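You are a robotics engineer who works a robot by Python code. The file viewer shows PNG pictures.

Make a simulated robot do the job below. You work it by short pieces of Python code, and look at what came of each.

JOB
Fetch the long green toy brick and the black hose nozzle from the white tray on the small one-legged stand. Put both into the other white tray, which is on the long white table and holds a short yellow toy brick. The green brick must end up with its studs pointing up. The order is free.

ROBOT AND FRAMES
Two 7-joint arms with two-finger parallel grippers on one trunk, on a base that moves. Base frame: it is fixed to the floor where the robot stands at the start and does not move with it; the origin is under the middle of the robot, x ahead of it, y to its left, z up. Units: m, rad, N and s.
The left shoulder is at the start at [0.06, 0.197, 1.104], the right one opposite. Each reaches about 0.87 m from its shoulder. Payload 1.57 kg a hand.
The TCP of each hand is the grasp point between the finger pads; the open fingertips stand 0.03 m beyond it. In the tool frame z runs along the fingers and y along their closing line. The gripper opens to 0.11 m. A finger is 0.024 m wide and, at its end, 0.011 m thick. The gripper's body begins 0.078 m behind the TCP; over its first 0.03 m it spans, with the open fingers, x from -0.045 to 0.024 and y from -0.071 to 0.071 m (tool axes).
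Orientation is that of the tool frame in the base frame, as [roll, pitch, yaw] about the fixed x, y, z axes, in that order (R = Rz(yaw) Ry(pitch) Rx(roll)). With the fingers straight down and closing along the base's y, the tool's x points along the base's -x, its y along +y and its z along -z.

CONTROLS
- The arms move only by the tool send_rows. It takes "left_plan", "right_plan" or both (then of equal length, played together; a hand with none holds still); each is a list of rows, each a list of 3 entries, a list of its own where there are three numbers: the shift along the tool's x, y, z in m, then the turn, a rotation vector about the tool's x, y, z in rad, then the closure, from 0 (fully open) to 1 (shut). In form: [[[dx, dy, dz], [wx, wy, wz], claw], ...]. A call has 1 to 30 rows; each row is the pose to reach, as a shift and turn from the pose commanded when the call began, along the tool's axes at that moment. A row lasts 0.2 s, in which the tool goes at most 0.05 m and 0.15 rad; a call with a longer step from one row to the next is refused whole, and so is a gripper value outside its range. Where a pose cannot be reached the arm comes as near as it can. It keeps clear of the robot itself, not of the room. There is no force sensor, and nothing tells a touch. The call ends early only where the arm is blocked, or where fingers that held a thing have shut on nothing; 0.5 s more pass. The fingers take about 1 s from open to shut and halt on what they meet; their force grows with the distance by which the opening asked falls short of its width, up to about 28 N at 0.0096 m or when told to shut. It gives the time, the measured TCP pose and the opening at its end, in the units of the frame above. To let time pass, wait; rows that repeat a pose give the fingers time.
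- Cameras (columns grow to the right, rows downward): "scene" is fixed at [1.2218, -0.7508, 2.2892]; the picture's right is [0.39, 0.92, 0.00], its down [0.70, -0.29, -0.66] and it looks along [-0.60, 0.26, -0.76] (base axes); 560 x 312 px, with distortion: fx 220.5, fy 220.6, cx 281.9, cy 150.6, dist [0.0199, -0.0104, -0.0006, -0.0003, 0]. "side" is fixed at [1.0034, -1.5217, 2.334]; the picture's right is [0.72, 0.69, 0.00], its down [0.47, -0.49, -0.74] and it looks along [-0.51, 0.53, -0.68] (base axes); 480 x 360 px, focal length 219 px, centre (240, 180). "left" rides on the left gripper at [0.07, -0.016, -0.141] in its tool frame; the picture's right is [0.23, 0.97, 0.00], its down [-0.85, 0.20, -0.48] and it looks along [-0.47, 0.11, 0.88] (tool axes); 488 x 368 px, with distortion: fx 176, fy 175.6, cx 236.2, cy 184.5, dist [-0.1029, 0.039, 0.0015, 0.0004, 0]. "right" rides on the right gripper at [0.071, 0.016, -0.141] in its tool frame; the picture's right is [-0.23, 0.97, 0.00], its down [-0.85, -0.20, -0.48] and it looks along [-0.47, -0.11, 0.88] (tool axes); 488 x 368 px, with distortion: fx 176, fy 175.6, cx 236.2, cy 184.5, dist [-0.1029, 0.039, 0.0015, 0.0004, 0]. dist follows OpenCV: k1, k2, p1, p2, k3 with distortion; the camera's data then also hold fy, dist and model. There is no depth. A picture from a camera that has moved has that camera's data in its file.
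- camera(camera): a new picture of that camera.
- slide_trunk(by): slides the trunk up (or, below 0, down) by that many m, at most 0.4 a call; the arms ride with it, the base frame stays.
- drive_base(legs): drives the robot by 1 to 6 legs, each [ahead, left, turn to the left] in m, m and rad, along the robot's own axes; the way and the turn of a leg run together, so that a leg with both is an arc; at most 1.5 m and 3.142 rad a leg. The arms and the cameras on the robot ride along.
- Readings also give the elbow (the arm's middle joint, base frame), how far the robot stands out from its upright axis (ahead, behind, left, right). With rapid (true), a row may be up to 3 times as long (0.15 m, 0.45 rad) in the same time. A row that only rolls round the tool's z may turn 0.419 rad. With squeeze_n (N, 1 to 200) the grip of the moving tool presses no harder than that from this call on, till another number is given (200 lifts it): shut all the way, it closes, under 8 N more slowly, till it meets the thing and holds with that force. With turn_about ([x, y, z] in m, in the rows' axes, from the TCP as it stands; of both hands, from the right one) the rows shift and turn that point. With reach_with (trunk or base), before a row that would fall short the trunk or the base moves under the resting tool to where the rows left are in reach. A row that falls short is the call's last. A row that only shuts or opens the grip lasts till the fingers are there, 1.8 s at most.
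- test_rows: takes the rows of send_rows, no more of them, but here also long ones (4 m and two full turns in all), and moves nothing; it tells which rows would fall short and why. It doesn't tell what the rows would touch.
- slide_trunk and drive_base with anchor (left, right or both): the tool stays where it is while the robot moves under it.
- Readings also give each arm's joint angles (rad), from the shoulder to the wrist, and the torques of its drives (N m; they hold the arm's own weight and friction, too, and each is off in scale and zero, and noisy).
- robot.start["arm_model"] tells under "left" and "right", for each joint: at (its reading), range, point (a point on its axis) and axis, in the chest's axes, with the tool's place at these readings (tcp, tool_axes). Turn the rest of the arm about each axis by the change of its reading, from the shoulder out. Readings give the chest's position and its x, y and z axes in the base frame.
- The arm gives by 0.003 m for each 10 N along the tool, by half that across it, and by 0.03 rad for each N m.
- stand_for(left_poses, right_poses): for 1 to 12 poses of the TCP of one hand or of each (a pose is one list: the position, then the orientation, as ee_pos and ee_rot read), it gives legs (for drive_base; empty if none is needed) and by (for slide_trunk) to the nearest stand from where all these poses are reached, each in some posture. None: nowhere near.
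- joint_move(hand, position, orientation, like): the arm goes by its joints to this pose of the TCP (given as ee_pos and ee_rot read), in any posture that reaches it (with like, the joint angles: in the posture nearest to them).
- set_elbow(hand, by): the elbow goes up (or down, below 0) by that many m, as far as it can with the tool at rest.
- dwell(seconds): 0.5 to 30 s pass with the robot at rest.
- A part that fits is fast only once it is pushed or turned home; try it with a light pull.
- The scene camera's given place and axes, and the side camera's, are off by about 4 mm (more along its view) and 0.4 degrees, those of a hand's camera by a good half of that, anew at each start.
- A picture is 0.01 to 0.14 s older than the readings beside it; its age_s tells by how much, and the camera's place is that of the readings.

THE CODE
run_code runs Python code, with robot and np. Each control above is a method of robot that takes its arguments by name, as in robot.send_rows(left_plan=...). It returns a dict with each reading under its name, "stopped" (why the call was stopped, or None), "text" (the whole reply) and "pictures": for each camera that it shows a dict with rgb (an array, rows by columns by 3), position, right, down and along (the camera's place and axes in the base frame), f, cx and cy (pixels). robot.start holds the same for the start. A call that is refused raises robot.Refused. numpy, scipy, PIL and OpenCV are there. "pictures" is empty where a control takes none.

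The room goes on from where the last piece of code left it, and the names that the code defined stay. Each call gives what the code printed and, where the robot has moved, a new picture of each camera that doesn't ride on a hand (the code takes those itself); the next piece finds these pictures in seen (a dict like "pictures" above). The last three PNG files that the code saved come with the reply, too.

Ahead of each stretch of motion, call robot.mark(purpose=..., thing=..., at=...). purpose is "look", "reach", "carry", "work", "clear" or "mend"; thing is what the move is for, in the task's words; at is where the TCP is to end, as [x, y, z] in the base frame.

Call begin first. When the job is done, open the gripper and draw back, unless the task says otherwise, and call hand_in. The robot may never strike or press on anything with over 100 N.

Request:
begin()

```text
The code runs in /workdir/runs/start0.
time_s: 0.0
left_ee_pos: [0.5691, 0.2063, 0.9353]
left_ee_rot: [3.141, -0.001, -3.141]
left_opening: 0.1098
left_joint angles: [0.028, 0.703, 0.017, 1.442, -0.012, 0.995, -0.009]
left_joint torques: [0.31, -15.99, -0.44, -4.96, 0.02, 0.0, 0.05]
left_elbow: [0.2899, 0.2042, 1.3176]
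right_ee_pos: [0.407, -0.1934, 1.0207]
right_ee_rot: [3.141, -0.001, 3.14]
right_opening: 0.1098
right_joint angles: [-0.082, 0.106, -0.073, 2.061, 0.009, 0.972, 0.003]
right_joint torques: [0.81, -4.66, 0.19, -3.96, 0.01, 0.04, -0.03]
right_elbow: [0.1274, -0.1933, 1.4102]
trunk travel left (down, up): [-0.599, 0.391]
robot x, y, heading: [-0.0014, -0.0015, 0.0]
stands out: [0.614, 0.289, 0.277, 0.269]
chest position: [0.0034, 0.0, 1.1032]
chest axes: [[1.0, 0.0, -0.0023], [0.0, 1.0, -0.0001], [0.0023, 0.0001, 1.0]]
at 0 s; pictures: scene, side
```

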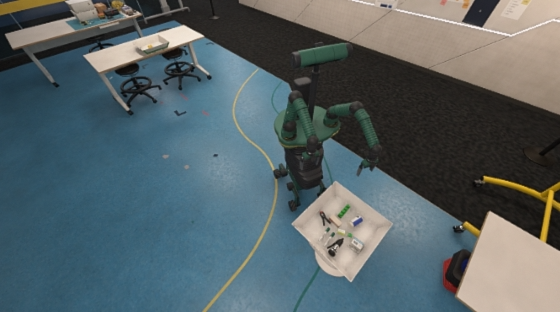

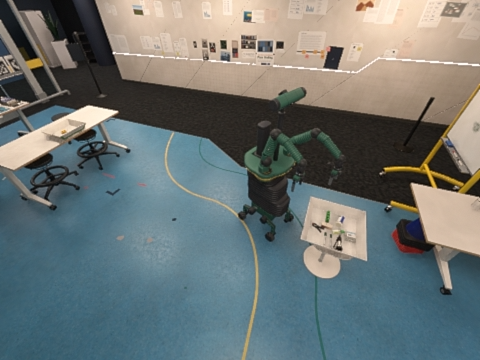

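```python
from PIL import Image
import cv2
print(robot.start.keys())
print(robot.start['arm_model'])
P={}
for c in ['scene','side','left','right']:
    r=robot.camera(camera=c)
    P[c]=r['pictures'][c]
    print(c,{k:v for k,v in P[c].items() if k!='rgb'})
def save(img,name,s=3,box=None):
    if box: img=img[box[1]:box[3],box[0]:box[2]]
    im=Image.fromarray(img); im=im.resize((int(im.width*s),int(im.height*s)),Image.LANCZOS); im.save(name)
save(P['left']['rgb'],'l.png',2.5)
save(P['right']['rgb'],'r.png',2.5)
save(P['scene']['rgb'],'s.png',9,(280,170,400,290))
```

```text
dict_keys(['stopped', 'text', 'time_s', 'left_ee_pos', 'left_ee_rot', 'left_opening', 'left_joint angles', 'left_joint torques', 'left_elbow', 'right_ee_pos', 'right_ee_rot', 'right_opening', 'right_joint angles', 'right_joint torques', 'right_elbow', 'trunk travel left (down, up)', 'robot x, y, heading', 'stands out', 'chest position', 'chest axes', 'pictures', 'arm_model'])
{'left': {'at': [0.02827, 0.70302, 0.01676, 1.44251, -0.01274, 0.99484, -0.00855], 'range': [[-2.25147, 2.25147], [-0.31416, 2.70526], [-2.56563, 2.56563], [0.03491, 2.56563], [-2.86234, 2.86234], [-2.00713, 2.00713], [-3.00197, 3.00197]], 'point': [[0.0577, 0.1971, -0.0989], [0.0575, 0.1971, 0.0011], [0.1176, 0.1988, 0.0723], [0.2848, 0.203, 0.2156], [0.3873, 0.2043, 0.1919], [0.5641, 0.2058, 0.0779], [0.5644, 0.2058, 0.0079]], 'axis': [[-0.0023, -0.0001, 1.0], [-0.0282, 0.9996, 0.0], [-0.6446, -0.0182, -0.7643], [-0.0154, 0.9998, -0.0108], [-0.8406, -0.0071, 0.5416], [-0.0085, 1.0, 0.0], [-0.0036, 0.0, 1.0]], 'slides': [False, False, False, False, False, False, False], 'tcp': [0.565, 0.2058, -0.1651], 'tool_axes': [[-1.0, 0.0, -0.0036], [0.0, 1.0, 0.0], [0.0036, 0.0, -1.0]]}, 'right': {'at': [-0.08273, 0.10716, -0.074, 2.06141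, 0.00942, 0.97215, 0.00384], 'range': [[-2.25147, 2.25147], [-0.31416, 2.70526], [-2.56563, 2.56563], [0.03491, 2.56563], [-2.86234, 2.86234], [-2.00713, 2.00713], [-3.00197, 3.00197]], 'point': [[0.0577, -0.1972, -0.0989], [0.0575, -0.1973, 0.0011], [0.0672, -0.1964, 0.0938], [0.1252, -0.1942, 0.3063], [0.227, -0.1935, 0.2802], [0.4013, -0.1928, 0.1622], [0.4015, -0.1929, 0.0922]], 'axis': [[0.0023, 0.0001, -1.0], [-0.0826, 0.9966, -0.0001], [0.1043, 0.0088, 0.9945], [-0.0091, 0.9999, -0.0079], [0.8281, 0.0031, -0.5606], [-0.0038, 1.0, 0.0], [0.0036, 0.0, -1.0]], 'slides': [False, False, False, False, False, False, False], 'tcp': [0.4021, -0.1929, -0.0808], 'tool_axes': [[-1.0, 0.0001, -0.0036], [0.0001, 1.0, 0.0], [0.0036, 0.0, -1.0]]}}
scene {'position': array([ 1.2218, -0.7508,  2.2892]), 'right': array([0.39  , 0.9208, 0.    ]), 'down': array([ 0.6957, -0.2946, -0.6551]), 'along': array([-0.6033,  0.2555, -0.7555]), 'f': 220.5, 'cx': 281.9, 'cy': 150.6, 'fy': 220.6, 'dist': array([ 0.0199, -0.0104, -0.0006, -0.0003,  0.    ]), 'model': 'radial', 'age_s': 0.049}
side {'position': array([ 1.0034, -1.5217,  2.334 ]), 'right': array([0.7228, 0.6911, 0.    ]), 'down': array([ 0.4665, -0.4879, -0.7378]), 'along': array([-0.5099,  0.5333, -0.675 ]), 'f': 218.9, 'cx': 240.0, 'cy': 180.0, 'age_s': 0.051}
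left {'position': array([0.4982, 0.1895, 1.0752]), 'right': array([-2.266e-01,  9.739e-01,  1.000e-04]), 'down': array([0.8555, 0.199 , 0.478 ]), 'along': array([ 0.4656,  0.1084, -0.8784]), 'f': 176.0, 'cx': 236.2, 'cy': 184.5, 'fy': 175.6, 'dist': array([-0.1029,  0.039 ,  0.0015,  0.0004,  0.    ]), 'model': 'radial', 'age_s': 0.048}
right {'position': array([ 0.3366, -0.1751,  1.1617]), 'right': array([2.268e-01, 9.739e-01, 4.000e-04]), 'down': array([ 0.8558, -0.1995,  0.4773]), 'along': array([ 0.4649, -0.1079, -0.8787]), 'f': 176.0, 'cx': 236.2, 'cy': 184.5, 'fy': 175.6, 'dist': array([-0.1029,  0.039 ,  0.0015,  0.0004,  0.    ]), 'model': 'radial', 'age_s': 0.044}
at 0 s; pictures: l.png, r.png, s.png
```

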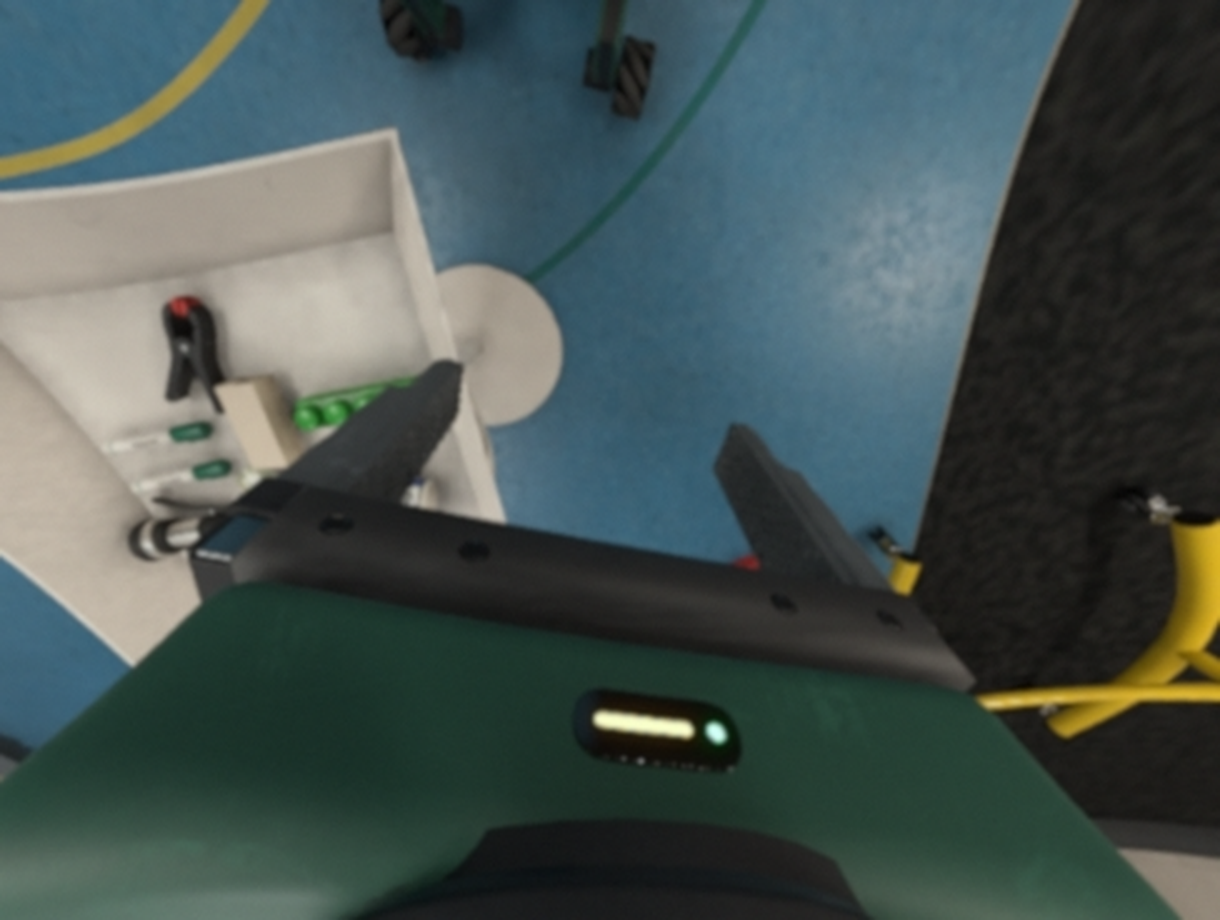

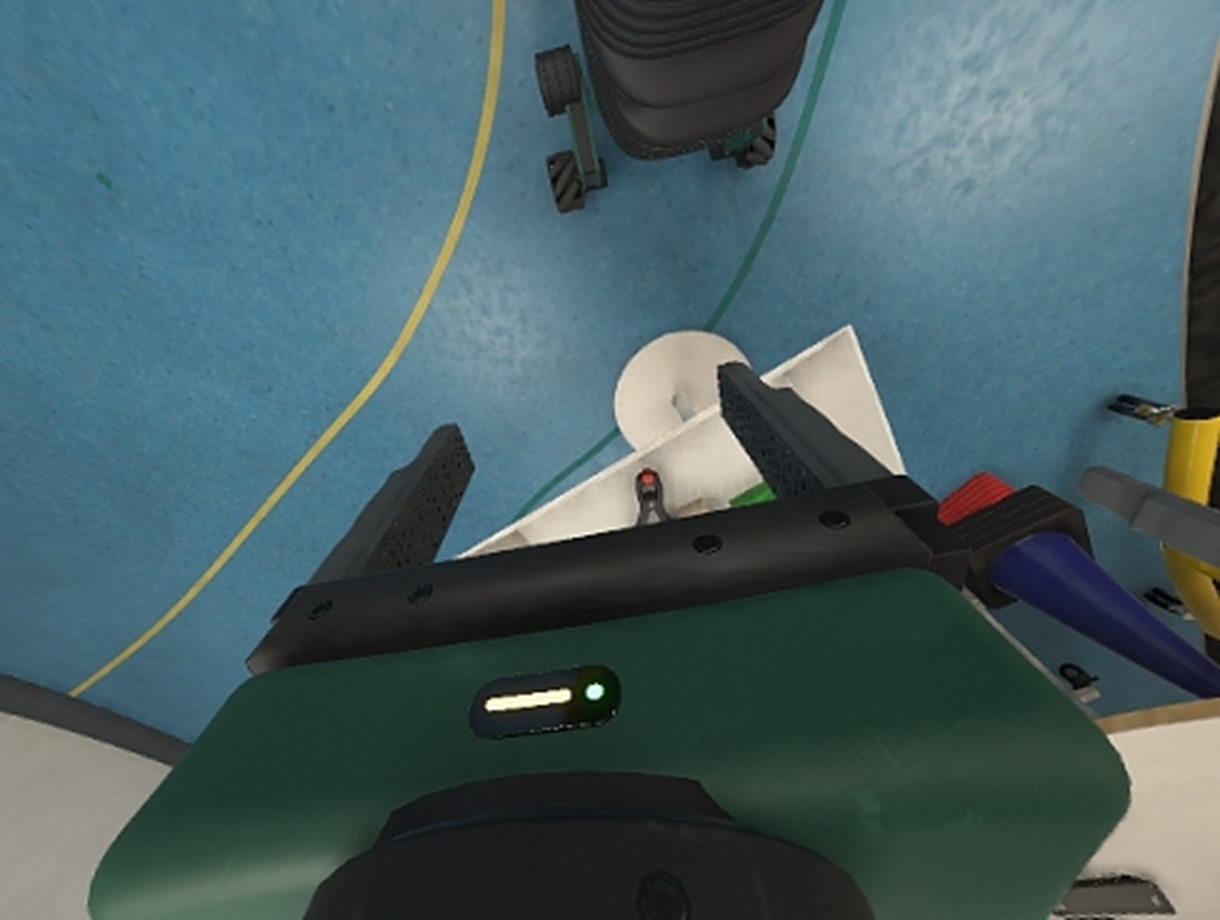

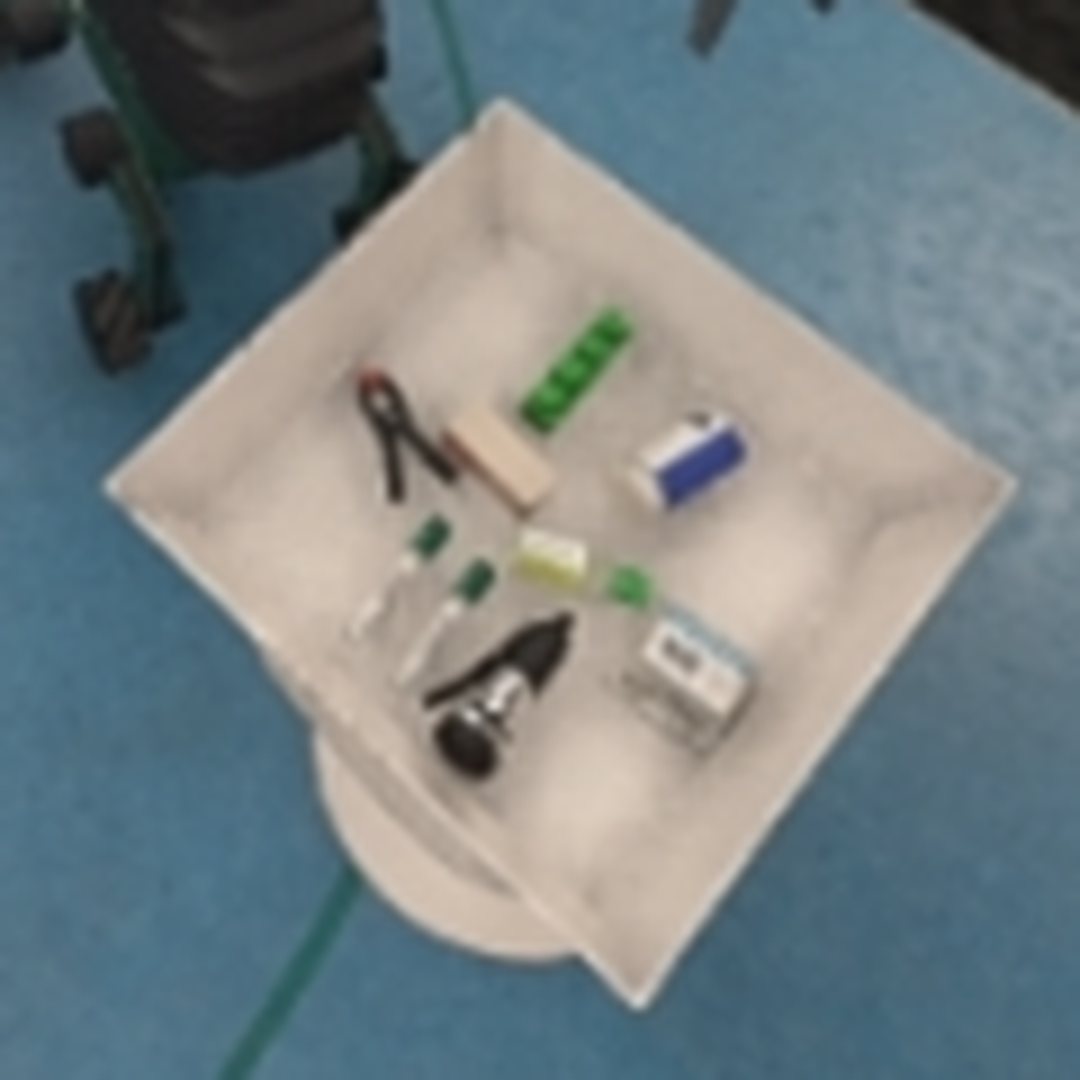

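```python
save(P['side']['rgb'],'a.png',11,(290,185,380,285))
save(P['side']['rgb'],'b.png',8,(0,90,140,220))
save(P['scene']['rgb'],'c.png',8,(70,10,220,125))
```

```text
at 0 s; pictures: a.png, b.png, c.png
```

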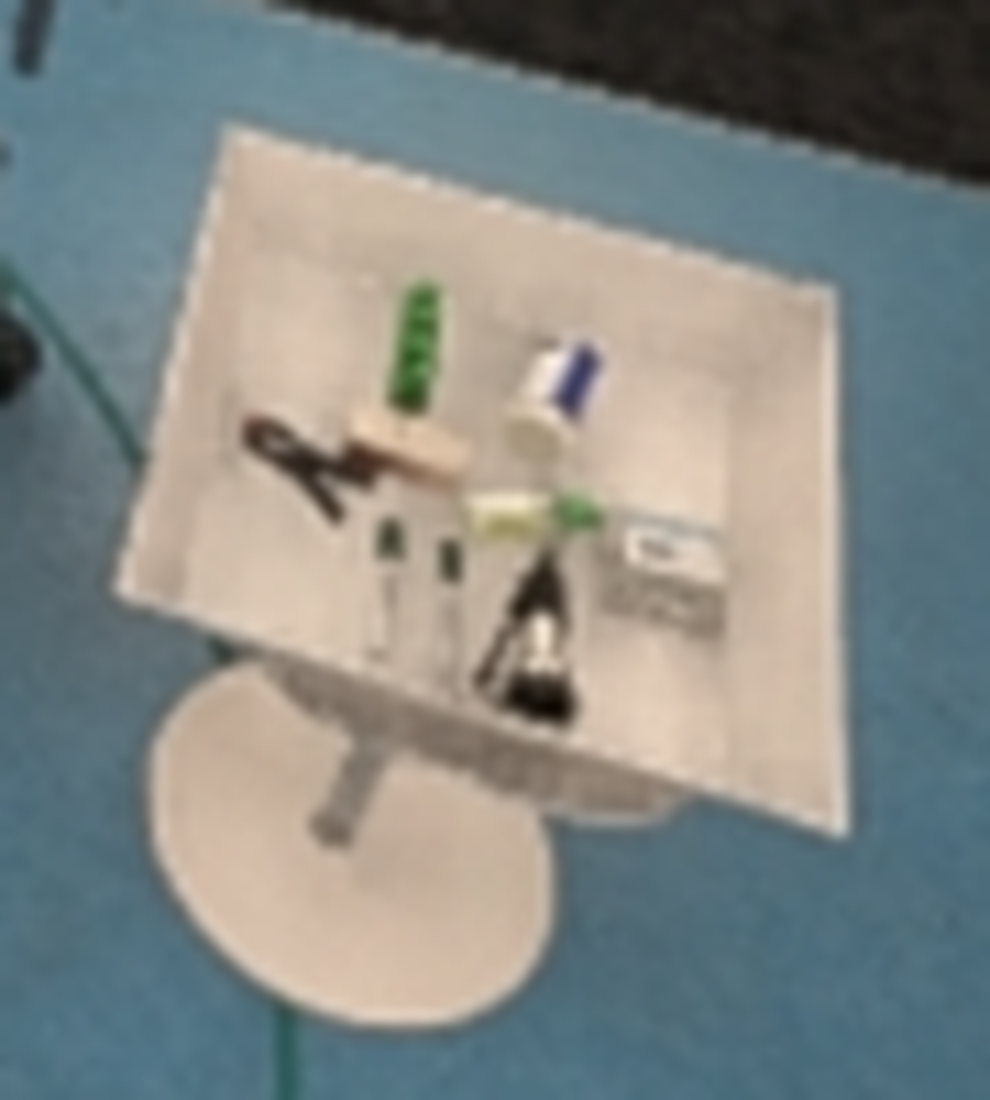

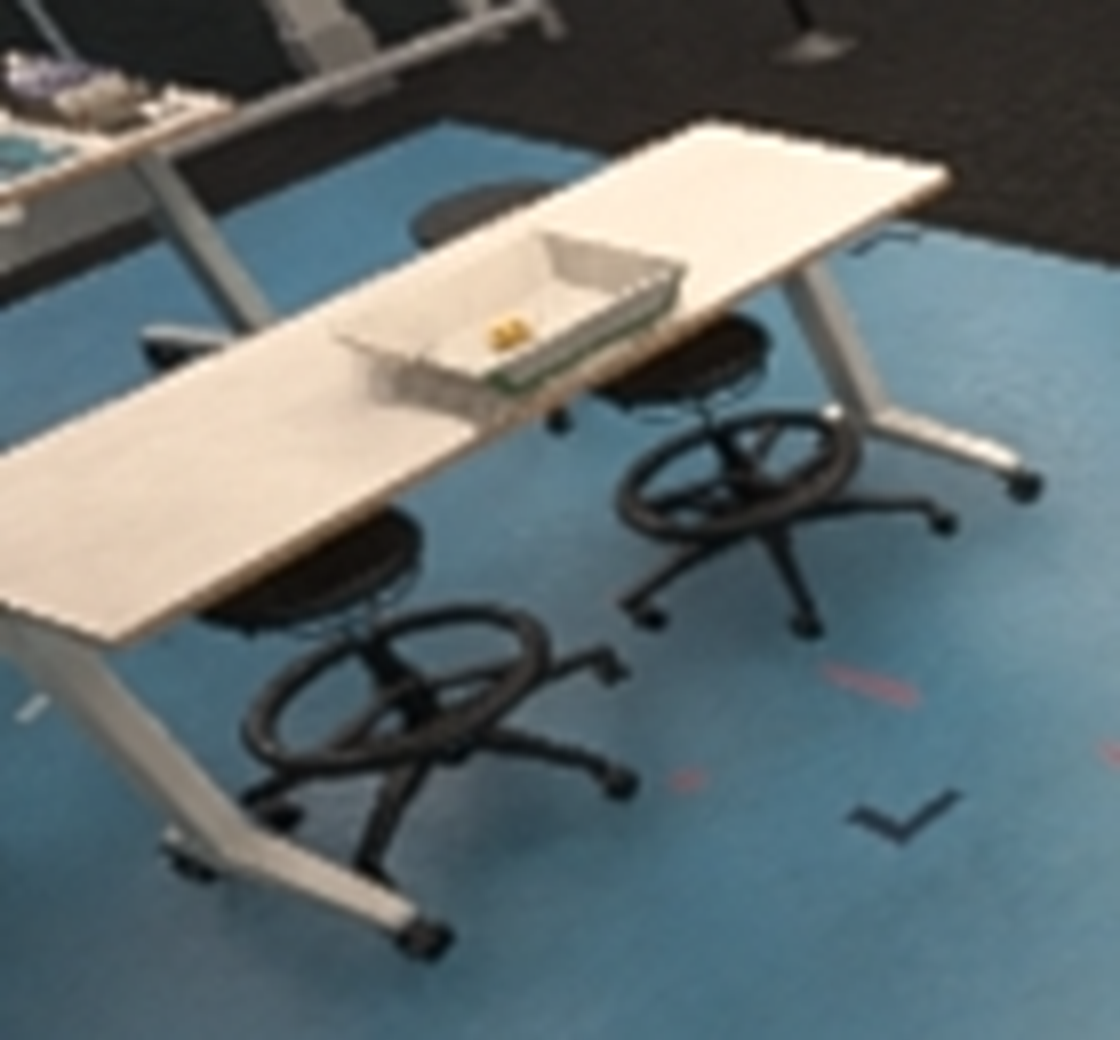

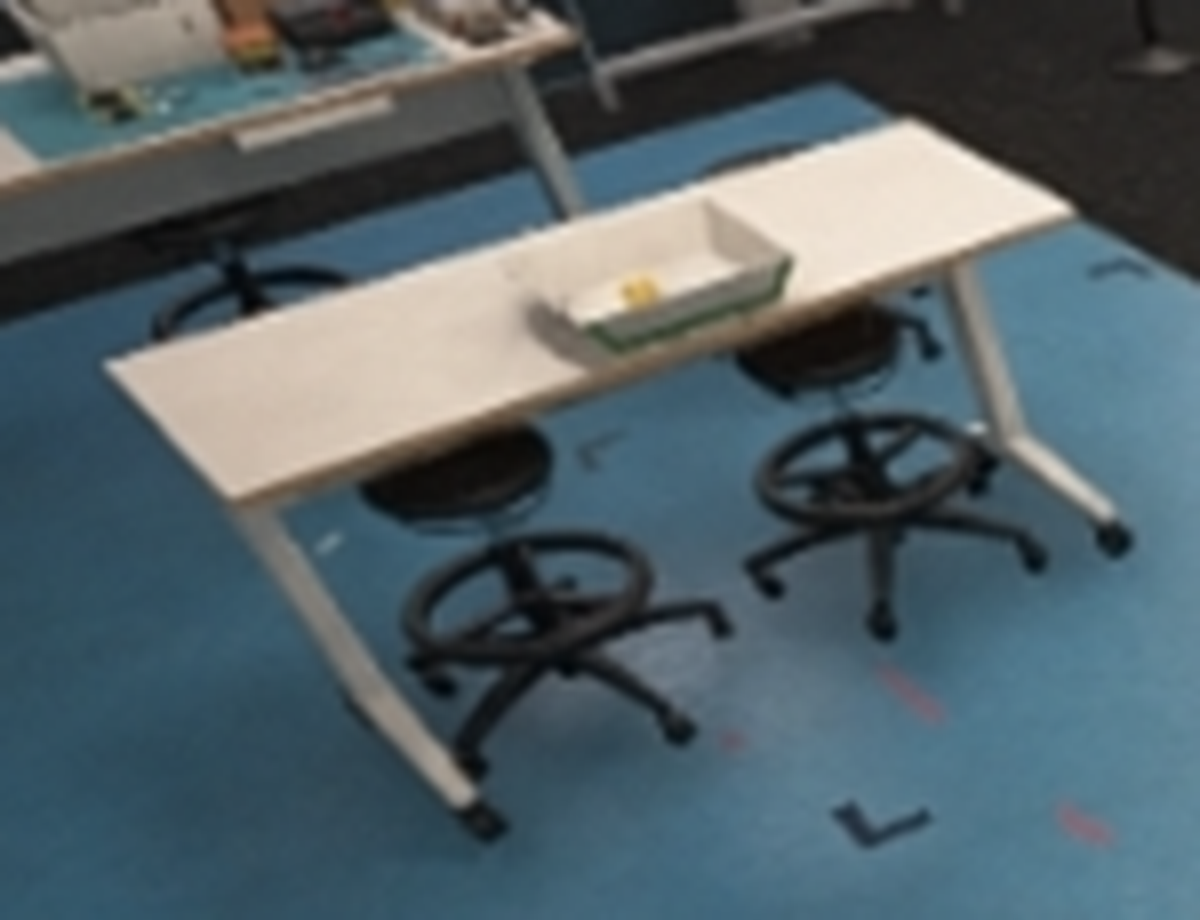

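```python
from scipy.spatial.transform import Rotation as Rot
np.set_printoptions(precision=4,suppress=True,linewidth=160)
def Kd(c):
    K=np.array([[c['f'],0,c['cx']],[0,c.get('fy',c['f']),c['cy']],[0,0,1.]]); d=np.array(c.get('dist',np.zeros(5)),float); return K,d
def Rc(c): return np.stack([c['right'],c['down'],c['along']],1)
def ray(c,u,v):
    K,d=Kd(c)
    p=cv2.undistortPointsIter(np.array([[[u,v]]],float),K,d,None,None,(cv2.TERM_CRITERIA_COUNT|cv2.TERM_CRITERIA_EPS,100,1e-9))[0,0]
    r=Rc(c)@np.array([p[0],p[1],1.]); return np.array(c['position'],float),r/np.linalg.norm(r)
def proj(c,X):
    K,d=Kd(c); X=np.atleast_2d(np.array(X,float)); Xc=(X-c['position'])@Rc(c)
    return cv2.projectPoints(Xc,np.zeros(3),np.zeros(3),K,d)[0][:,0]
def tri(*obs):
    A=np.zeros((3,3));b=np.zeros(3);rs=[]
    for c,(u,v) in obs:
        o,r=ray(c,u,v);M=np.eye(3)-np.outer(r,r);A+=M;b+=M@o;rs.append((o,M))
    X=np.linalg.solve(A,b); return X,np.array([np.linalg.norm(M@(X-o)) for o,M in rs])
def onz(c,uv,z):
    o,r=ray(c,*uv); return o+r*(z-o[2])/r[2]
def cp(x,y,s,box=(0,0)): return (x/s+box[0]-0.5,y/s+box[1]-0.5)
S=lambda x,y:(P['scene'],cp(x,y,9,(280,170)))
D=lambda x,y:(P['side'],cp(x,y,11,(290,185)))
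L=lambda x,y:(P['left'],cp(x,y,2.5))
R_=lambda x,y:(P['right'],cp(x,y,2.5))
print('rim corner NL',tri(S(502,98),D(228,125),L(396,130),R_(850,326)))
print('rim corner NL hands',tri(L(396,130),R_(850,326)))
print('rim corner NR',tri(S(105,487),D(115,593)))
print('rim corner FL',tri(S(1018,483),D(835,290)))
print('rim corner FR',tri(S(640,1010),D(848,835)))
print('floor corner NL',tri(S(497,232),L(394,232)))
print('clamp red',tri(S(371,381),D(255,430),L(181,308),R_(648,478)))
print('green end near',tri(S(537,418),D(408,400),L(306,417)))
print('green end far',tri(S(617,322),D(424,292)))
print('pen1',tri(S(432,537),D(390,540),L(190,432)))
print('pen2',tri(S(476,581),D(450,560),L(212,470)))
print('nozzle head',tri(S(467,745),D(540,700),L(150,540)))
print('nozzle tail',tri(S(567,618),D(550,555)))
S2=lambda x,y:(P['scene'],cp(x,y,8,(70,10)))
D2=lambda x,y:(P['side'],cp(x,y,8,(0,90)))
print('table c1',tri(S2(232,500),D2(112,640)))
print('table c2',tri(S2(1075,210),D2(948,173)))
print('table c3',tri(S2(908,118),D2(708,122)))
print('tray c',tri(S2(792,257),D2(686,267)))
print('tray c',tri(S2(706,198),D2(540,232)))
print('tray c',tri(S2(586,325),D2(487,378)))
print('tray c',tri(S2(500,262),D2(335,337)))
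print('yellow',tri(S2(640,292),D2(510,333)))
print('castor',tri(S2(484,825),D2(425,940)))
print('castor',tri(S2(1113,540),D2(1022,485)))
print('mark',tri(S2(866,842),D2(900,836)))
```

```text
rim corner NL (array([0.4668, 0.0515, 0.7425]), array([0.0052, 0.0029, 0.0023, 0.003 ]))
rim corner NL hands (array([0.4681, 0.0517, 0.7389]), array([0.0018, 0.0018]))
rim corner NR (array([ 0.6579, -0.4392,  0.7438]), array([0.0037, 0.0037]))
rim corner FL (array([0.939 , 0.2288, 0.7513]), array([0.0037, 0.0037]))
rim corner FR (array([ 1.1312, -0.2595,  0.7526]), array([0.0054, 0.0054]))
floor corner NL (array([0.5375, 0.018 , 0.6472]), array([0.0017, 0.0017]))
clamp red (array([ 0.6379, -0.171 ,  0.6693]), array([0.0067, 0.0069, 0.0013, 0.0021]))
green end near (array([ 0.7219, -0.0585,  0.6749]), array([0.0044, 0.0026, 0.003 ]))
green end far (array([0.6771, 0.0467, 0.6888]), array([0.0037, 0.0037]))
pen1 (array([ 0.7747, -0.1924,  0.6683]), array([0.0048, 0.0045, 0.0006]))
pen2 (array([ 0.8194, -0.1773,  0.6684]), array([0.0044, 0.0037, 0.0011]))
nozzle head (array([ 0.9279, -0.2571,  0.6853]), array([0.0046, 0.0044, 0.0003]))
nozzle tail (array([ 0.8775, -0.137 ,  0.6933]), array([0.0036, 0.0036]))
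table c1 (array([-2.1781, -1.913 ,  0.7541]), array([0.0088, 0.0088]))
table c2 (array([-2.7726, -0.446 ,  0.7653]), array([0.009, 0.009]))
table c3 (array([-3.3421, -0.7007,  0.7833]), array([0.011, 0.011]))
tray c (array([-2.5603, -0.9838,  0.84  ]), array([0.01, 0.01]))
tray c (array([-2.9219, -1.1179,  0.8313]), array([0.0112, 0.0112]))
tray c (array([-2.4121, -1.3405,  0.8355]), array([0.013, 0.013]))
tray c (array([-2.722 , -1.4782,  0.8442]), array([0.0125, 0.0125]))
yellow (array([-2.6374, -1.2643,  0.7924]), array([0.009, 0.009]))
castor (array([-2.2002, -1.8738,  0.0517]), array([0.0074, 0.0074]))
castor (array([-2.76  , -0.5506,  0.0573]), array([0.0072, 0.0072]))
mark (array([-1.9035, -1.2046,  0.0199]), array([0.0092, 0.0092]))
at 0 s; pictures: none, as the robot has not moved
```

```python
for n,a,b in [('A1',(678,728),(620,782)),('A2',(720,625),(615,668)),('A3',(470,762),(368,875)),('B1',(768,585),(648,615)),('B2',(882,625),(806,625)),('B3',(1035,557),(942,522))]:
    X,e=tri(S2(*a),D2(*b)); print(n,X,e,onz(*S2(*a),0.03),onz(*D2(*b),0.03))
print('mark',onz(*S2(866,842),0),onz(*D2(900,836),0))
print('front wheel R',tri(L(405,25),R_(565,182),S(112,320)))
print('front wheel L',tri(L(634,77),R_(760,140)))
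print('drive wheel R',onz(*R_(556,80),0.08))
print('stand base',onz(*D(332,832),0.02),onz(*L(472,347),0.02),onz(*R_(680,398),0.02),onz(*L(563,345),0.01),onz(*R_(690,331),0.01))
save(P['scene']['rgb'],'a.png',6,(250,30,410,220))
save(P['side']['rgb'],'b.png',6,(220,75,380,260))
```

```text
A1 [-2.3703 -1.5113  0.0601] [0.0095 0.0095] [-2.4366 -1.5221  0.03  ] [-2.3983 -1.5134  0.03  ]
A2 [-2.7149 -1.4072  0.0699] [0.0087 0.0087] [-2.8034 -1.4193  0.03  ] [-2.7638 -1.4074  0.03  ]
A3 [-2.4212 -1.8995  0.0614] [0.002 0.002] [-2.4765 -1.9161  0.03  ] [-2.465  -1.9049  0.03  ]
B1 [-2.866  -1.3022  0.0579] [0.0072 0.0072] [-2.9319 -1.3091  0.03  ] [-2.8994 -1.3016  0.03  ]
B2 [-2.6145 -1.0862  0.0489] [0.0098 0.0098] [-2.6662 -1.0881  0.03  ] [-2.6265 -1.0863  0.03  ]
B3 [-2.788  -0.7302  0.0367] [0.0094 0.0094] [-2.8189 -0.7281  0.03  ] [-2.7814 -0.7326  0.03  ]
mark [-1.9462 -1.2078  0.    ] [-1.914 -1.205  0.   ]
front wheel R (array([ 0.233 , -0.2083,  0.0775]), array([0.0136, 0.005 , 0.0087]))
front wheel L (array([0.2378, 0.2027, 0.1019]), array([0.0047, 0.0047]))
drive wheel R [ 0.049  -0.1808  0.08  ]
stand base [ 0.8173 -0.0373  0.02  ] [ 0.8122 -0.035   0.02  ] [ 0.7985 -0.0329  0.02  ] [0.762  0.1794 0.01  ] [0.6245 0.02   0.01  ]
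at 0 s; pictures: a.png, b.png
```

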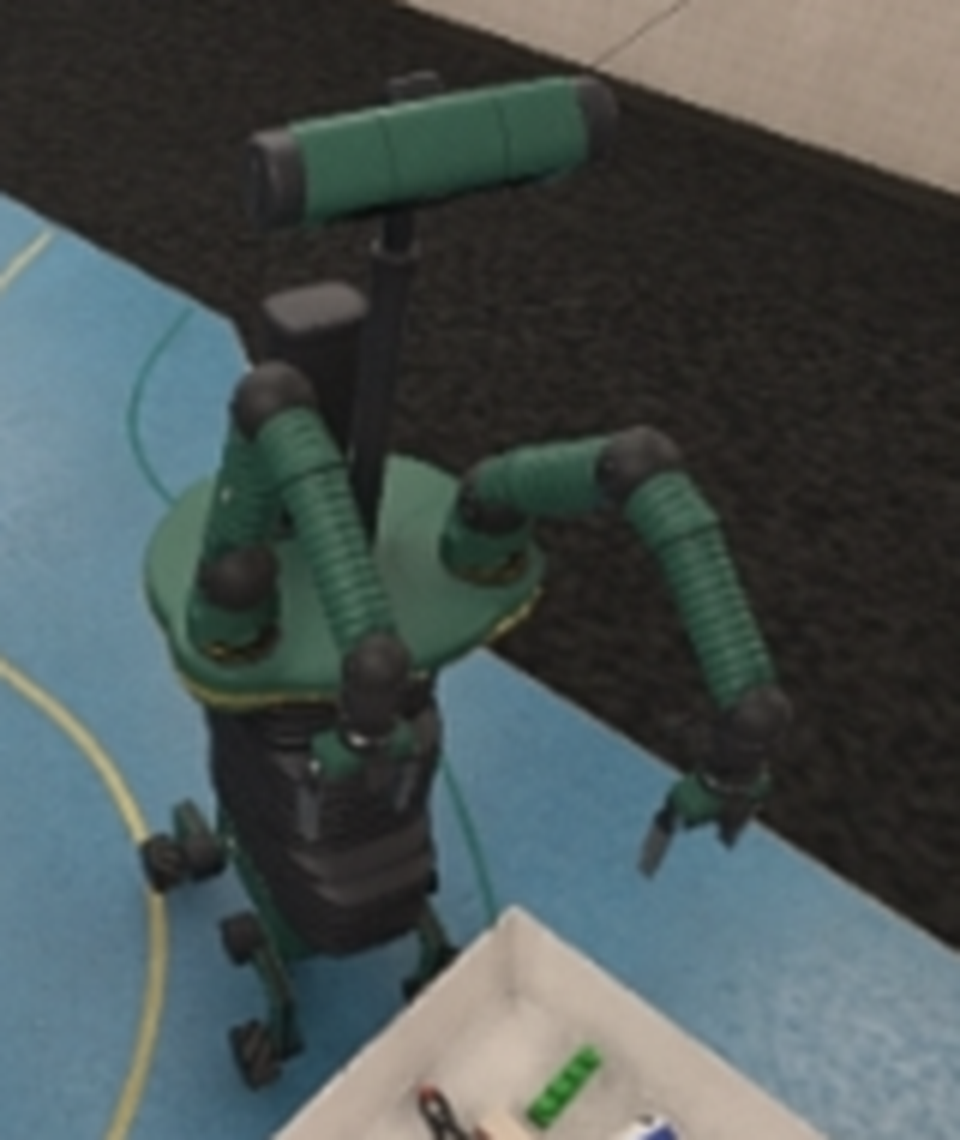

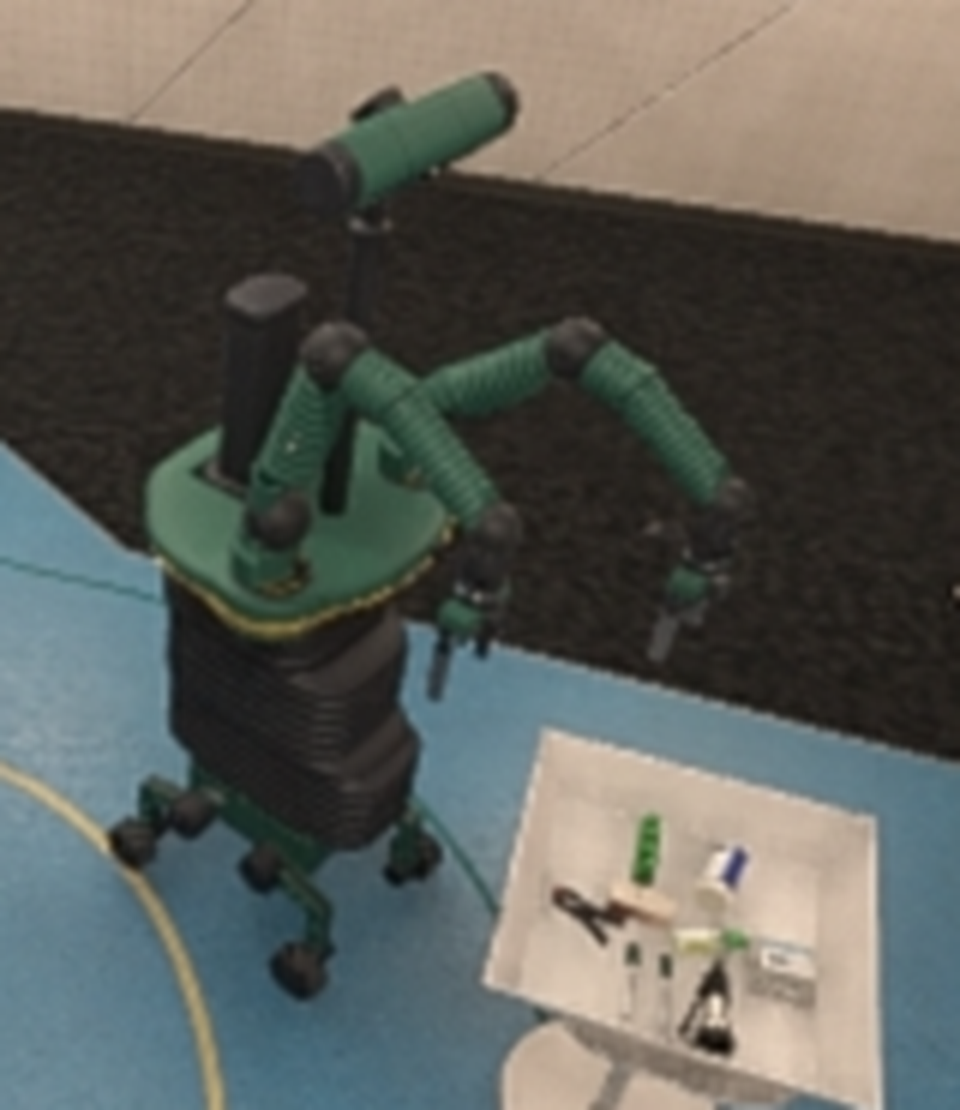

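```python
S3=lambda x,y:(P['scene'],cp(x,y,6,(250,30)))
D3=lambda x,y:(P['side'],cp(x,y,6,(220,75)))
print('plate FR corner',tri(S3(235,700),D3(275,632)))
print('skirt bottom FR',tri(S3(350,950),D3(350,848),R_(640,158)))
print('left tip R',tri(S3(648,872),D3(657,657)))
print('elbow',tri(S3(640,465),D3(575,345)),tri(S3(275,402),D3(332,352)))
def ony(c,uv,y):
    o,r=ray(c,*uv); return o+r*(y-o[1])/r[1]
for y in (0.05,0.1,0.15): print('skirt',ony(*D3(420,745),y),ony(*D3(408,650),y))
def Rdown(yaw): return Rot.from_euler('xyz',[np.pi,0,np.pi+yaw])
h=0.363
lp=[[0.70,-0.005,0.68]+list(Rdown(h+np.pi/2).as_euler('xyz')),[0.70,-0.005,0.88]+list(Rdown(h+np.pi/2).as_euler('xyz'))]
rp=[[0.90,-0.2,0.68]+list(Rdown(h+np.pi/2).as_euler('xyz')),[0.90,-0.2,0.88]+list(Rdown(h+np.pi/2).as_euler('xyz'))]
print(robot.stand_for(left_poses=lp,right_poses=rp))
save(P['left']['rgb'],'a.png',7,(30,100,200,240))
save(P['right']['rgb'],'b.png',10,(240,160,340,220))
```

```text
plate FR corner (array([ 0.0882, -0.208 ,  0.8935]), array([0.0036, 0.0036]))
skirt bottom FR (array([ 0.2369, -0.0677,  0.3397]), array([0.0225, 0.0178, 0.0131]))
left tip R (array([0.5726, 0.1402, 0.9161]), array([0.0037, 0.0037]))
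elbow (array([0.2882, 0.2041, 1.327 ]), array([0.0018, 0.0018])) (array([ 0.1194, -0.1867,  1.4122]), array([0.0017, 0.0017]))
skirt [0.2595 0.05   0.5441] [0.1977 0.05   0.7447]
skirt [0.2359 0.1    0.4872] [0.1721 0.1    0.6941]
skirt [0.2122 0.15   0.4303] [0.1465 0.15   0.6435]
{'stopped': None, 'text': 'legs: [[0.375, -0.15, 0.0], [0.0, 0.0, 0.262]]\nby: 0.0', 'legs': [[0.375, -0.15, 0.0], [0.0, 0.0, 0.262]], 'by': 0.0, 'pictures': {}}
at 0 s; pictures: scene, side, a.png, b.png
```

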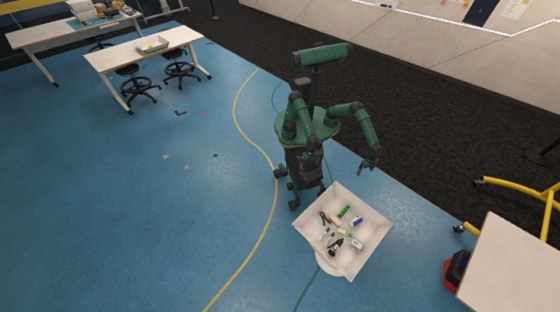

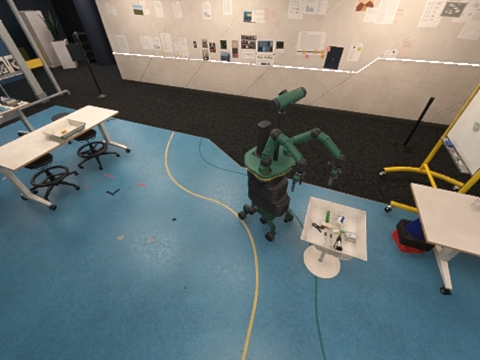

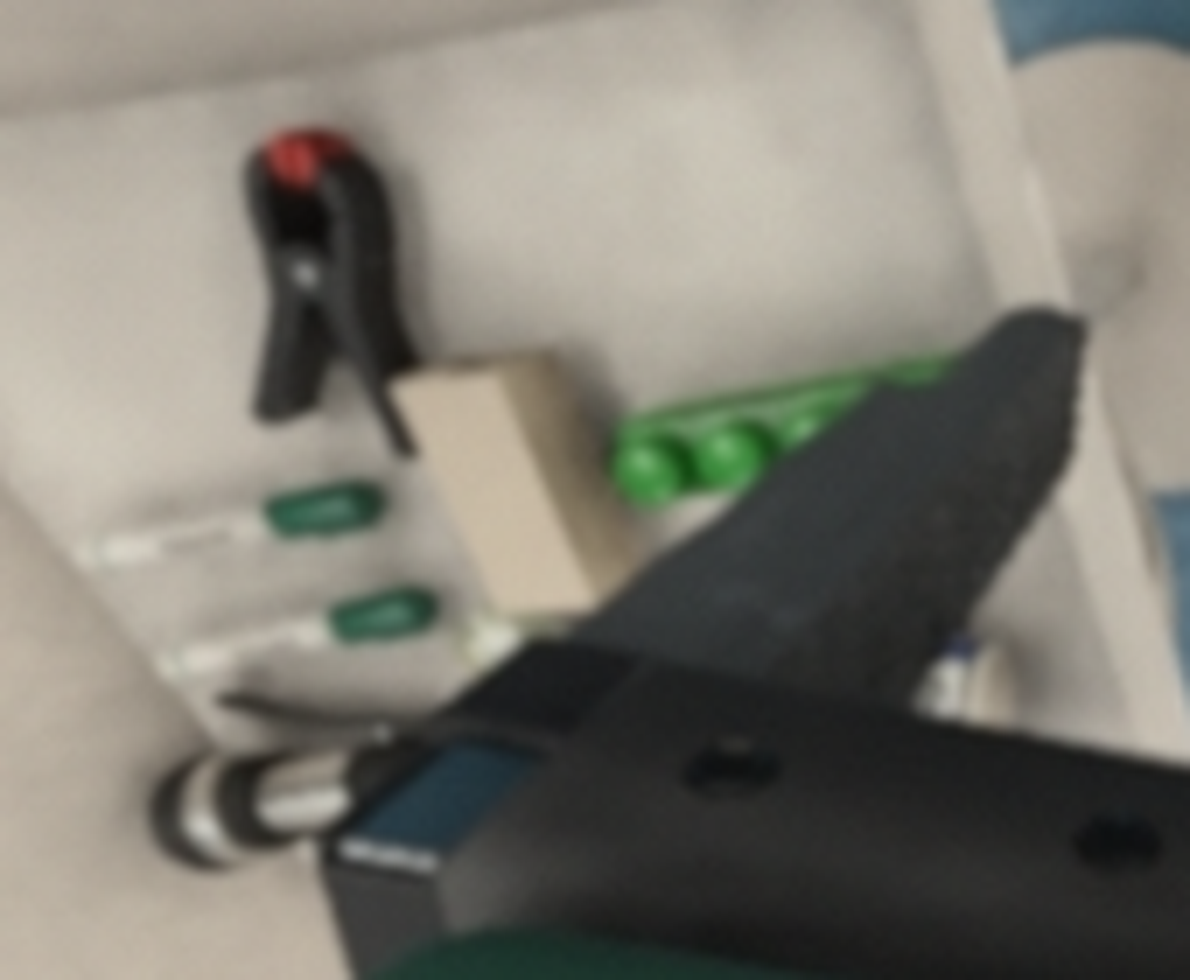

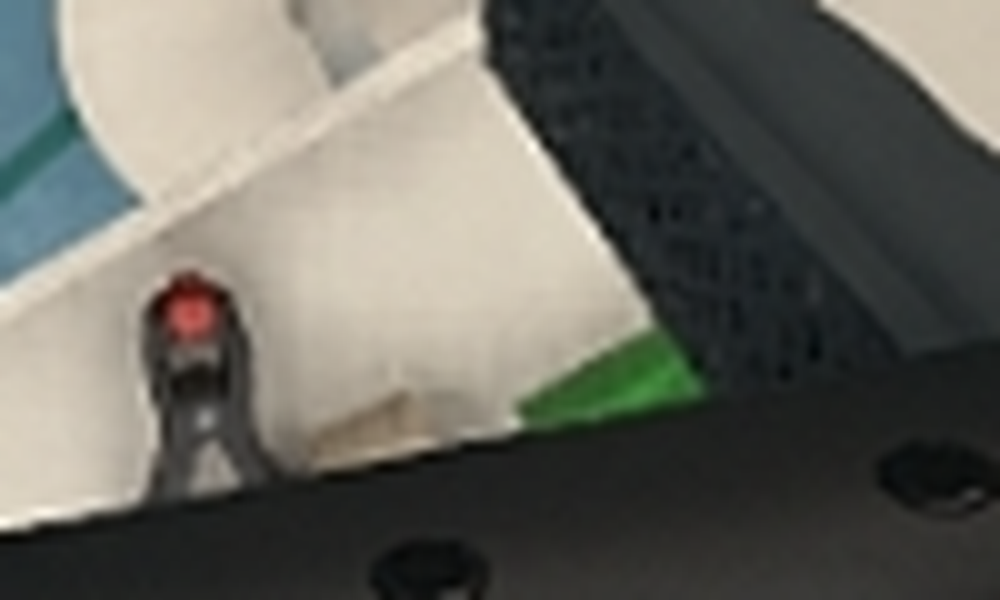

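```python
for o in [D(560,812),D(620,823),D(690,803),L(490,435),L(497,470),S(262,655),S(300,720)]:
    print(onz(*o,0.635))
AM=robot.start['arm_model']
def fk(hand,q):
    m=AM[hand]; T=np.eye(4); pts=[]
    for i in range(7):
        p=np.array(m['point'][i]);a=np.array(m['axis'][i]);a=a/np.linalg.norm(a)
        pts.append(T[:3,:3]@p+T[:3,3])
        Rm=Rot.from_rotvec(a*(q[i]-m['at'][i])).as_matrix()
        Ti=np.eye(4);Ti[:3,:3]=Rm;Ti[:3,3]=p-Rm@p; T=T@Ti
    return T[:3,:3]@np.array(m['tcp'])+T[:3,3],T[:3,:3]@np.array(m['tool_axes']).T,np.array(pts)
p=np.array(AM['right']['point']);print(np.linalg.norm(p[3]-p[1]),np.linalg.norm(p[5]-p[3]))
save(P['left']['rgb'],'a.png',7,(140,90,260,230))
save(P['side']['rgb'],'b.png',16,(295,230,375,285))
```

```text
[ 0.9827 -0.299   0.635 ]
[ 1.0191 -0.2763  0.635 ]
[ 1.0503 -0.2244  0.635 ]
[0.7232 0.1261 0.635 ]
[0.7659 0.1394 0.635 ]
[ 0.7905 -0.3567  0.635 ]
[ 0.8466 -0.3522  0.635 ]
0.3126338753238363 0.3114449871165051
at 0 s; pictures: a.png, b.png
```

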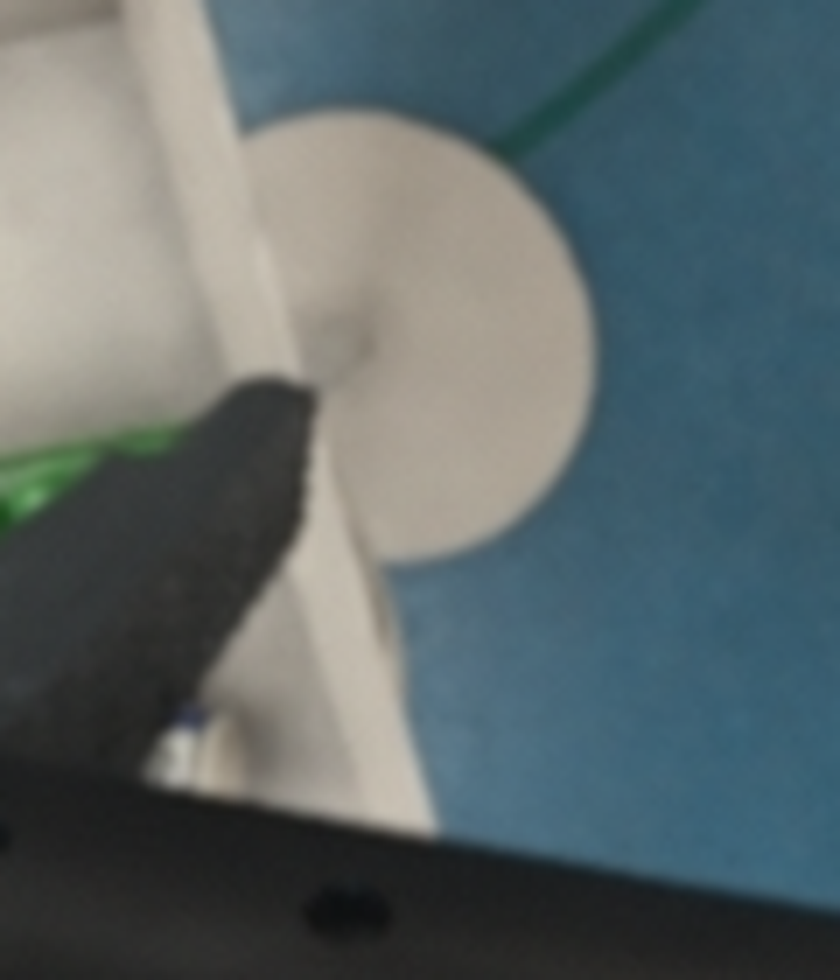

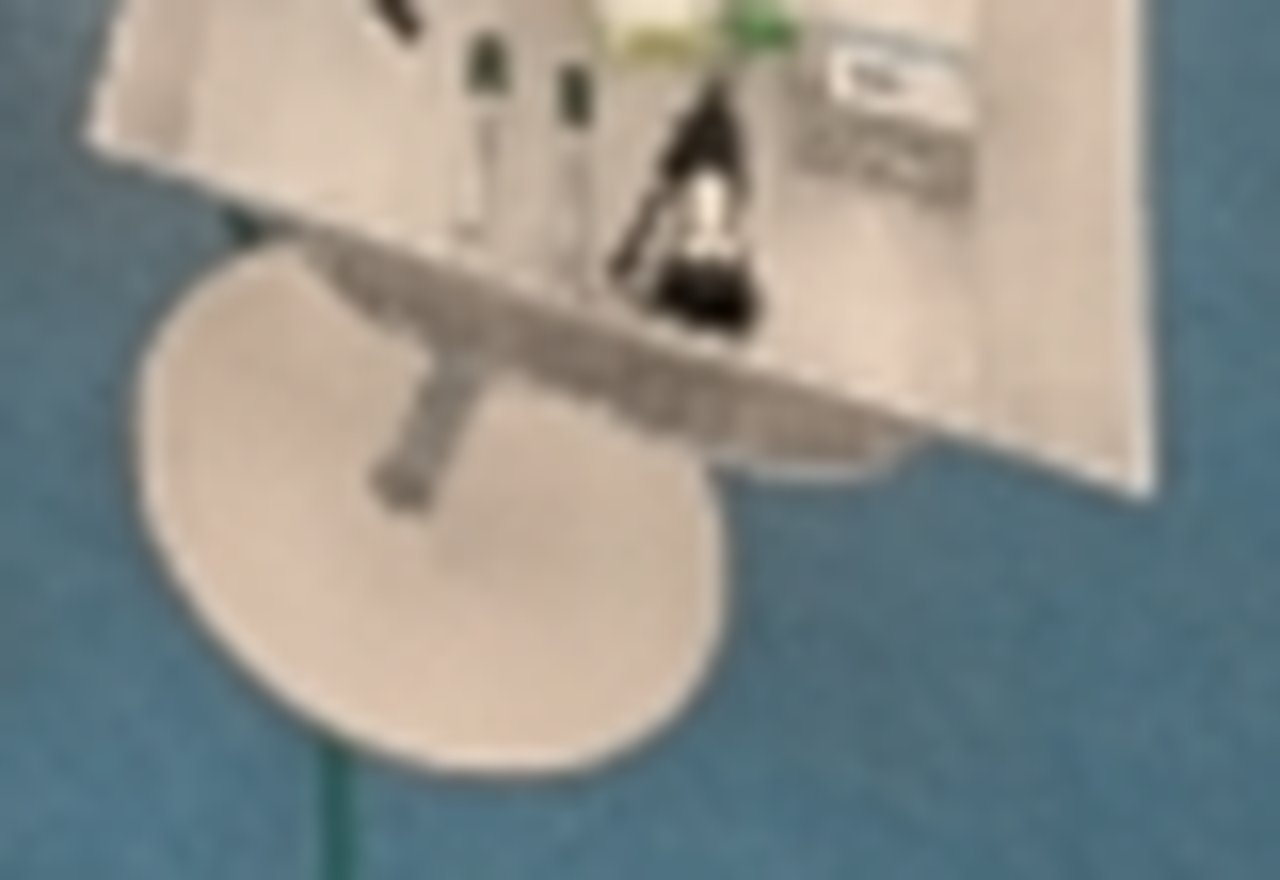

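```python
def leg_to(cur,tgt):
    th=(tgt[2]-cur[2])
    c,s=np.cos(cur[2]),np.sin(cur[2]); d=np.array([[c,s],[-s,c]])@(np.array(tgt[:2])-np.array(cur[:2]))
    if abs(th)<1e-6: return [float(d[0]),float(d[1]),0.0]
    V=np.array([[np.sin(th),-(1-np.cos(th))],[1-np.cos(th),np.sin(th)]])/th
    a=np.linalg.solve(V,d); return [float(a[0]),float(a[1]),float(th)]
st=robot.start
leg=leg_to(st['robot x, y, heading'],[0.273,-0.305,0.363]);print(leg)
robot.mark(purpose='reach',thing='long green toy brick',at=[0.73,0.09,0.935])
st=robot.drive_base(legs=[leg]);print(st['text'])
def snap():
    return {c:robot.camera(camera=c)['pictures'][c] for c in ['scene','side','left','right']}
P1=snap()
save(P1['left']['rgb'],'l.png',2.5)
save(P1['right']['rgb'],'r.png',2.5)
```

```text
[0.21629499411202113, -0.3499636003206938, 0.363]
time_s: 2.7
left_ee_pos: [0.7305, 0.1028, 0.9364]
left_ee_rot: [-3.14, 0.001, -2.771]
left_opening: 0.1098
left_joint angles: [0.031, 0.703, 0.017, 1.442, -0.012, 0.997, -0.01]
left_joint torques: [-0.23, -15.18, -0.51, -5.36, -0.02, 0.05, 0.08]
left_elbow: [0.4676, -0.0019, 1.3198]
right_ee_pos: [0.7238, -0.3281, 1.0196]
right_ee_rot: [-3.141, 0.0, -2.771]
right_opening: 0.1098
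right_joint angles: [-0.086, 0.106, -0.072, 2.063, 0.009, 0.974, 0.009]
right_joint torques: [1.19, -4.24, -0.45, -3.92, 0.07, -0.06, -0.03]
right_elbow: [0.4652, -0.4312, 1.4079]
trunk travel left (down, up): [-0.6, 0.39]
robot x, y, heading: [0.2793, -0.2973, 0.372]
stands out: [0.614, 0.323, 0.302, 0.3]
chest position: [0.2771, -0.2953, 1.1022]
chest axes: [[0.9324, 0.3615, -0.0015], [-0.3615, 0.9324, -0.0006], [0.0012, 0.0011, 1.0]]
at 3 s; pictures: scene, side, l.png, r.png
```

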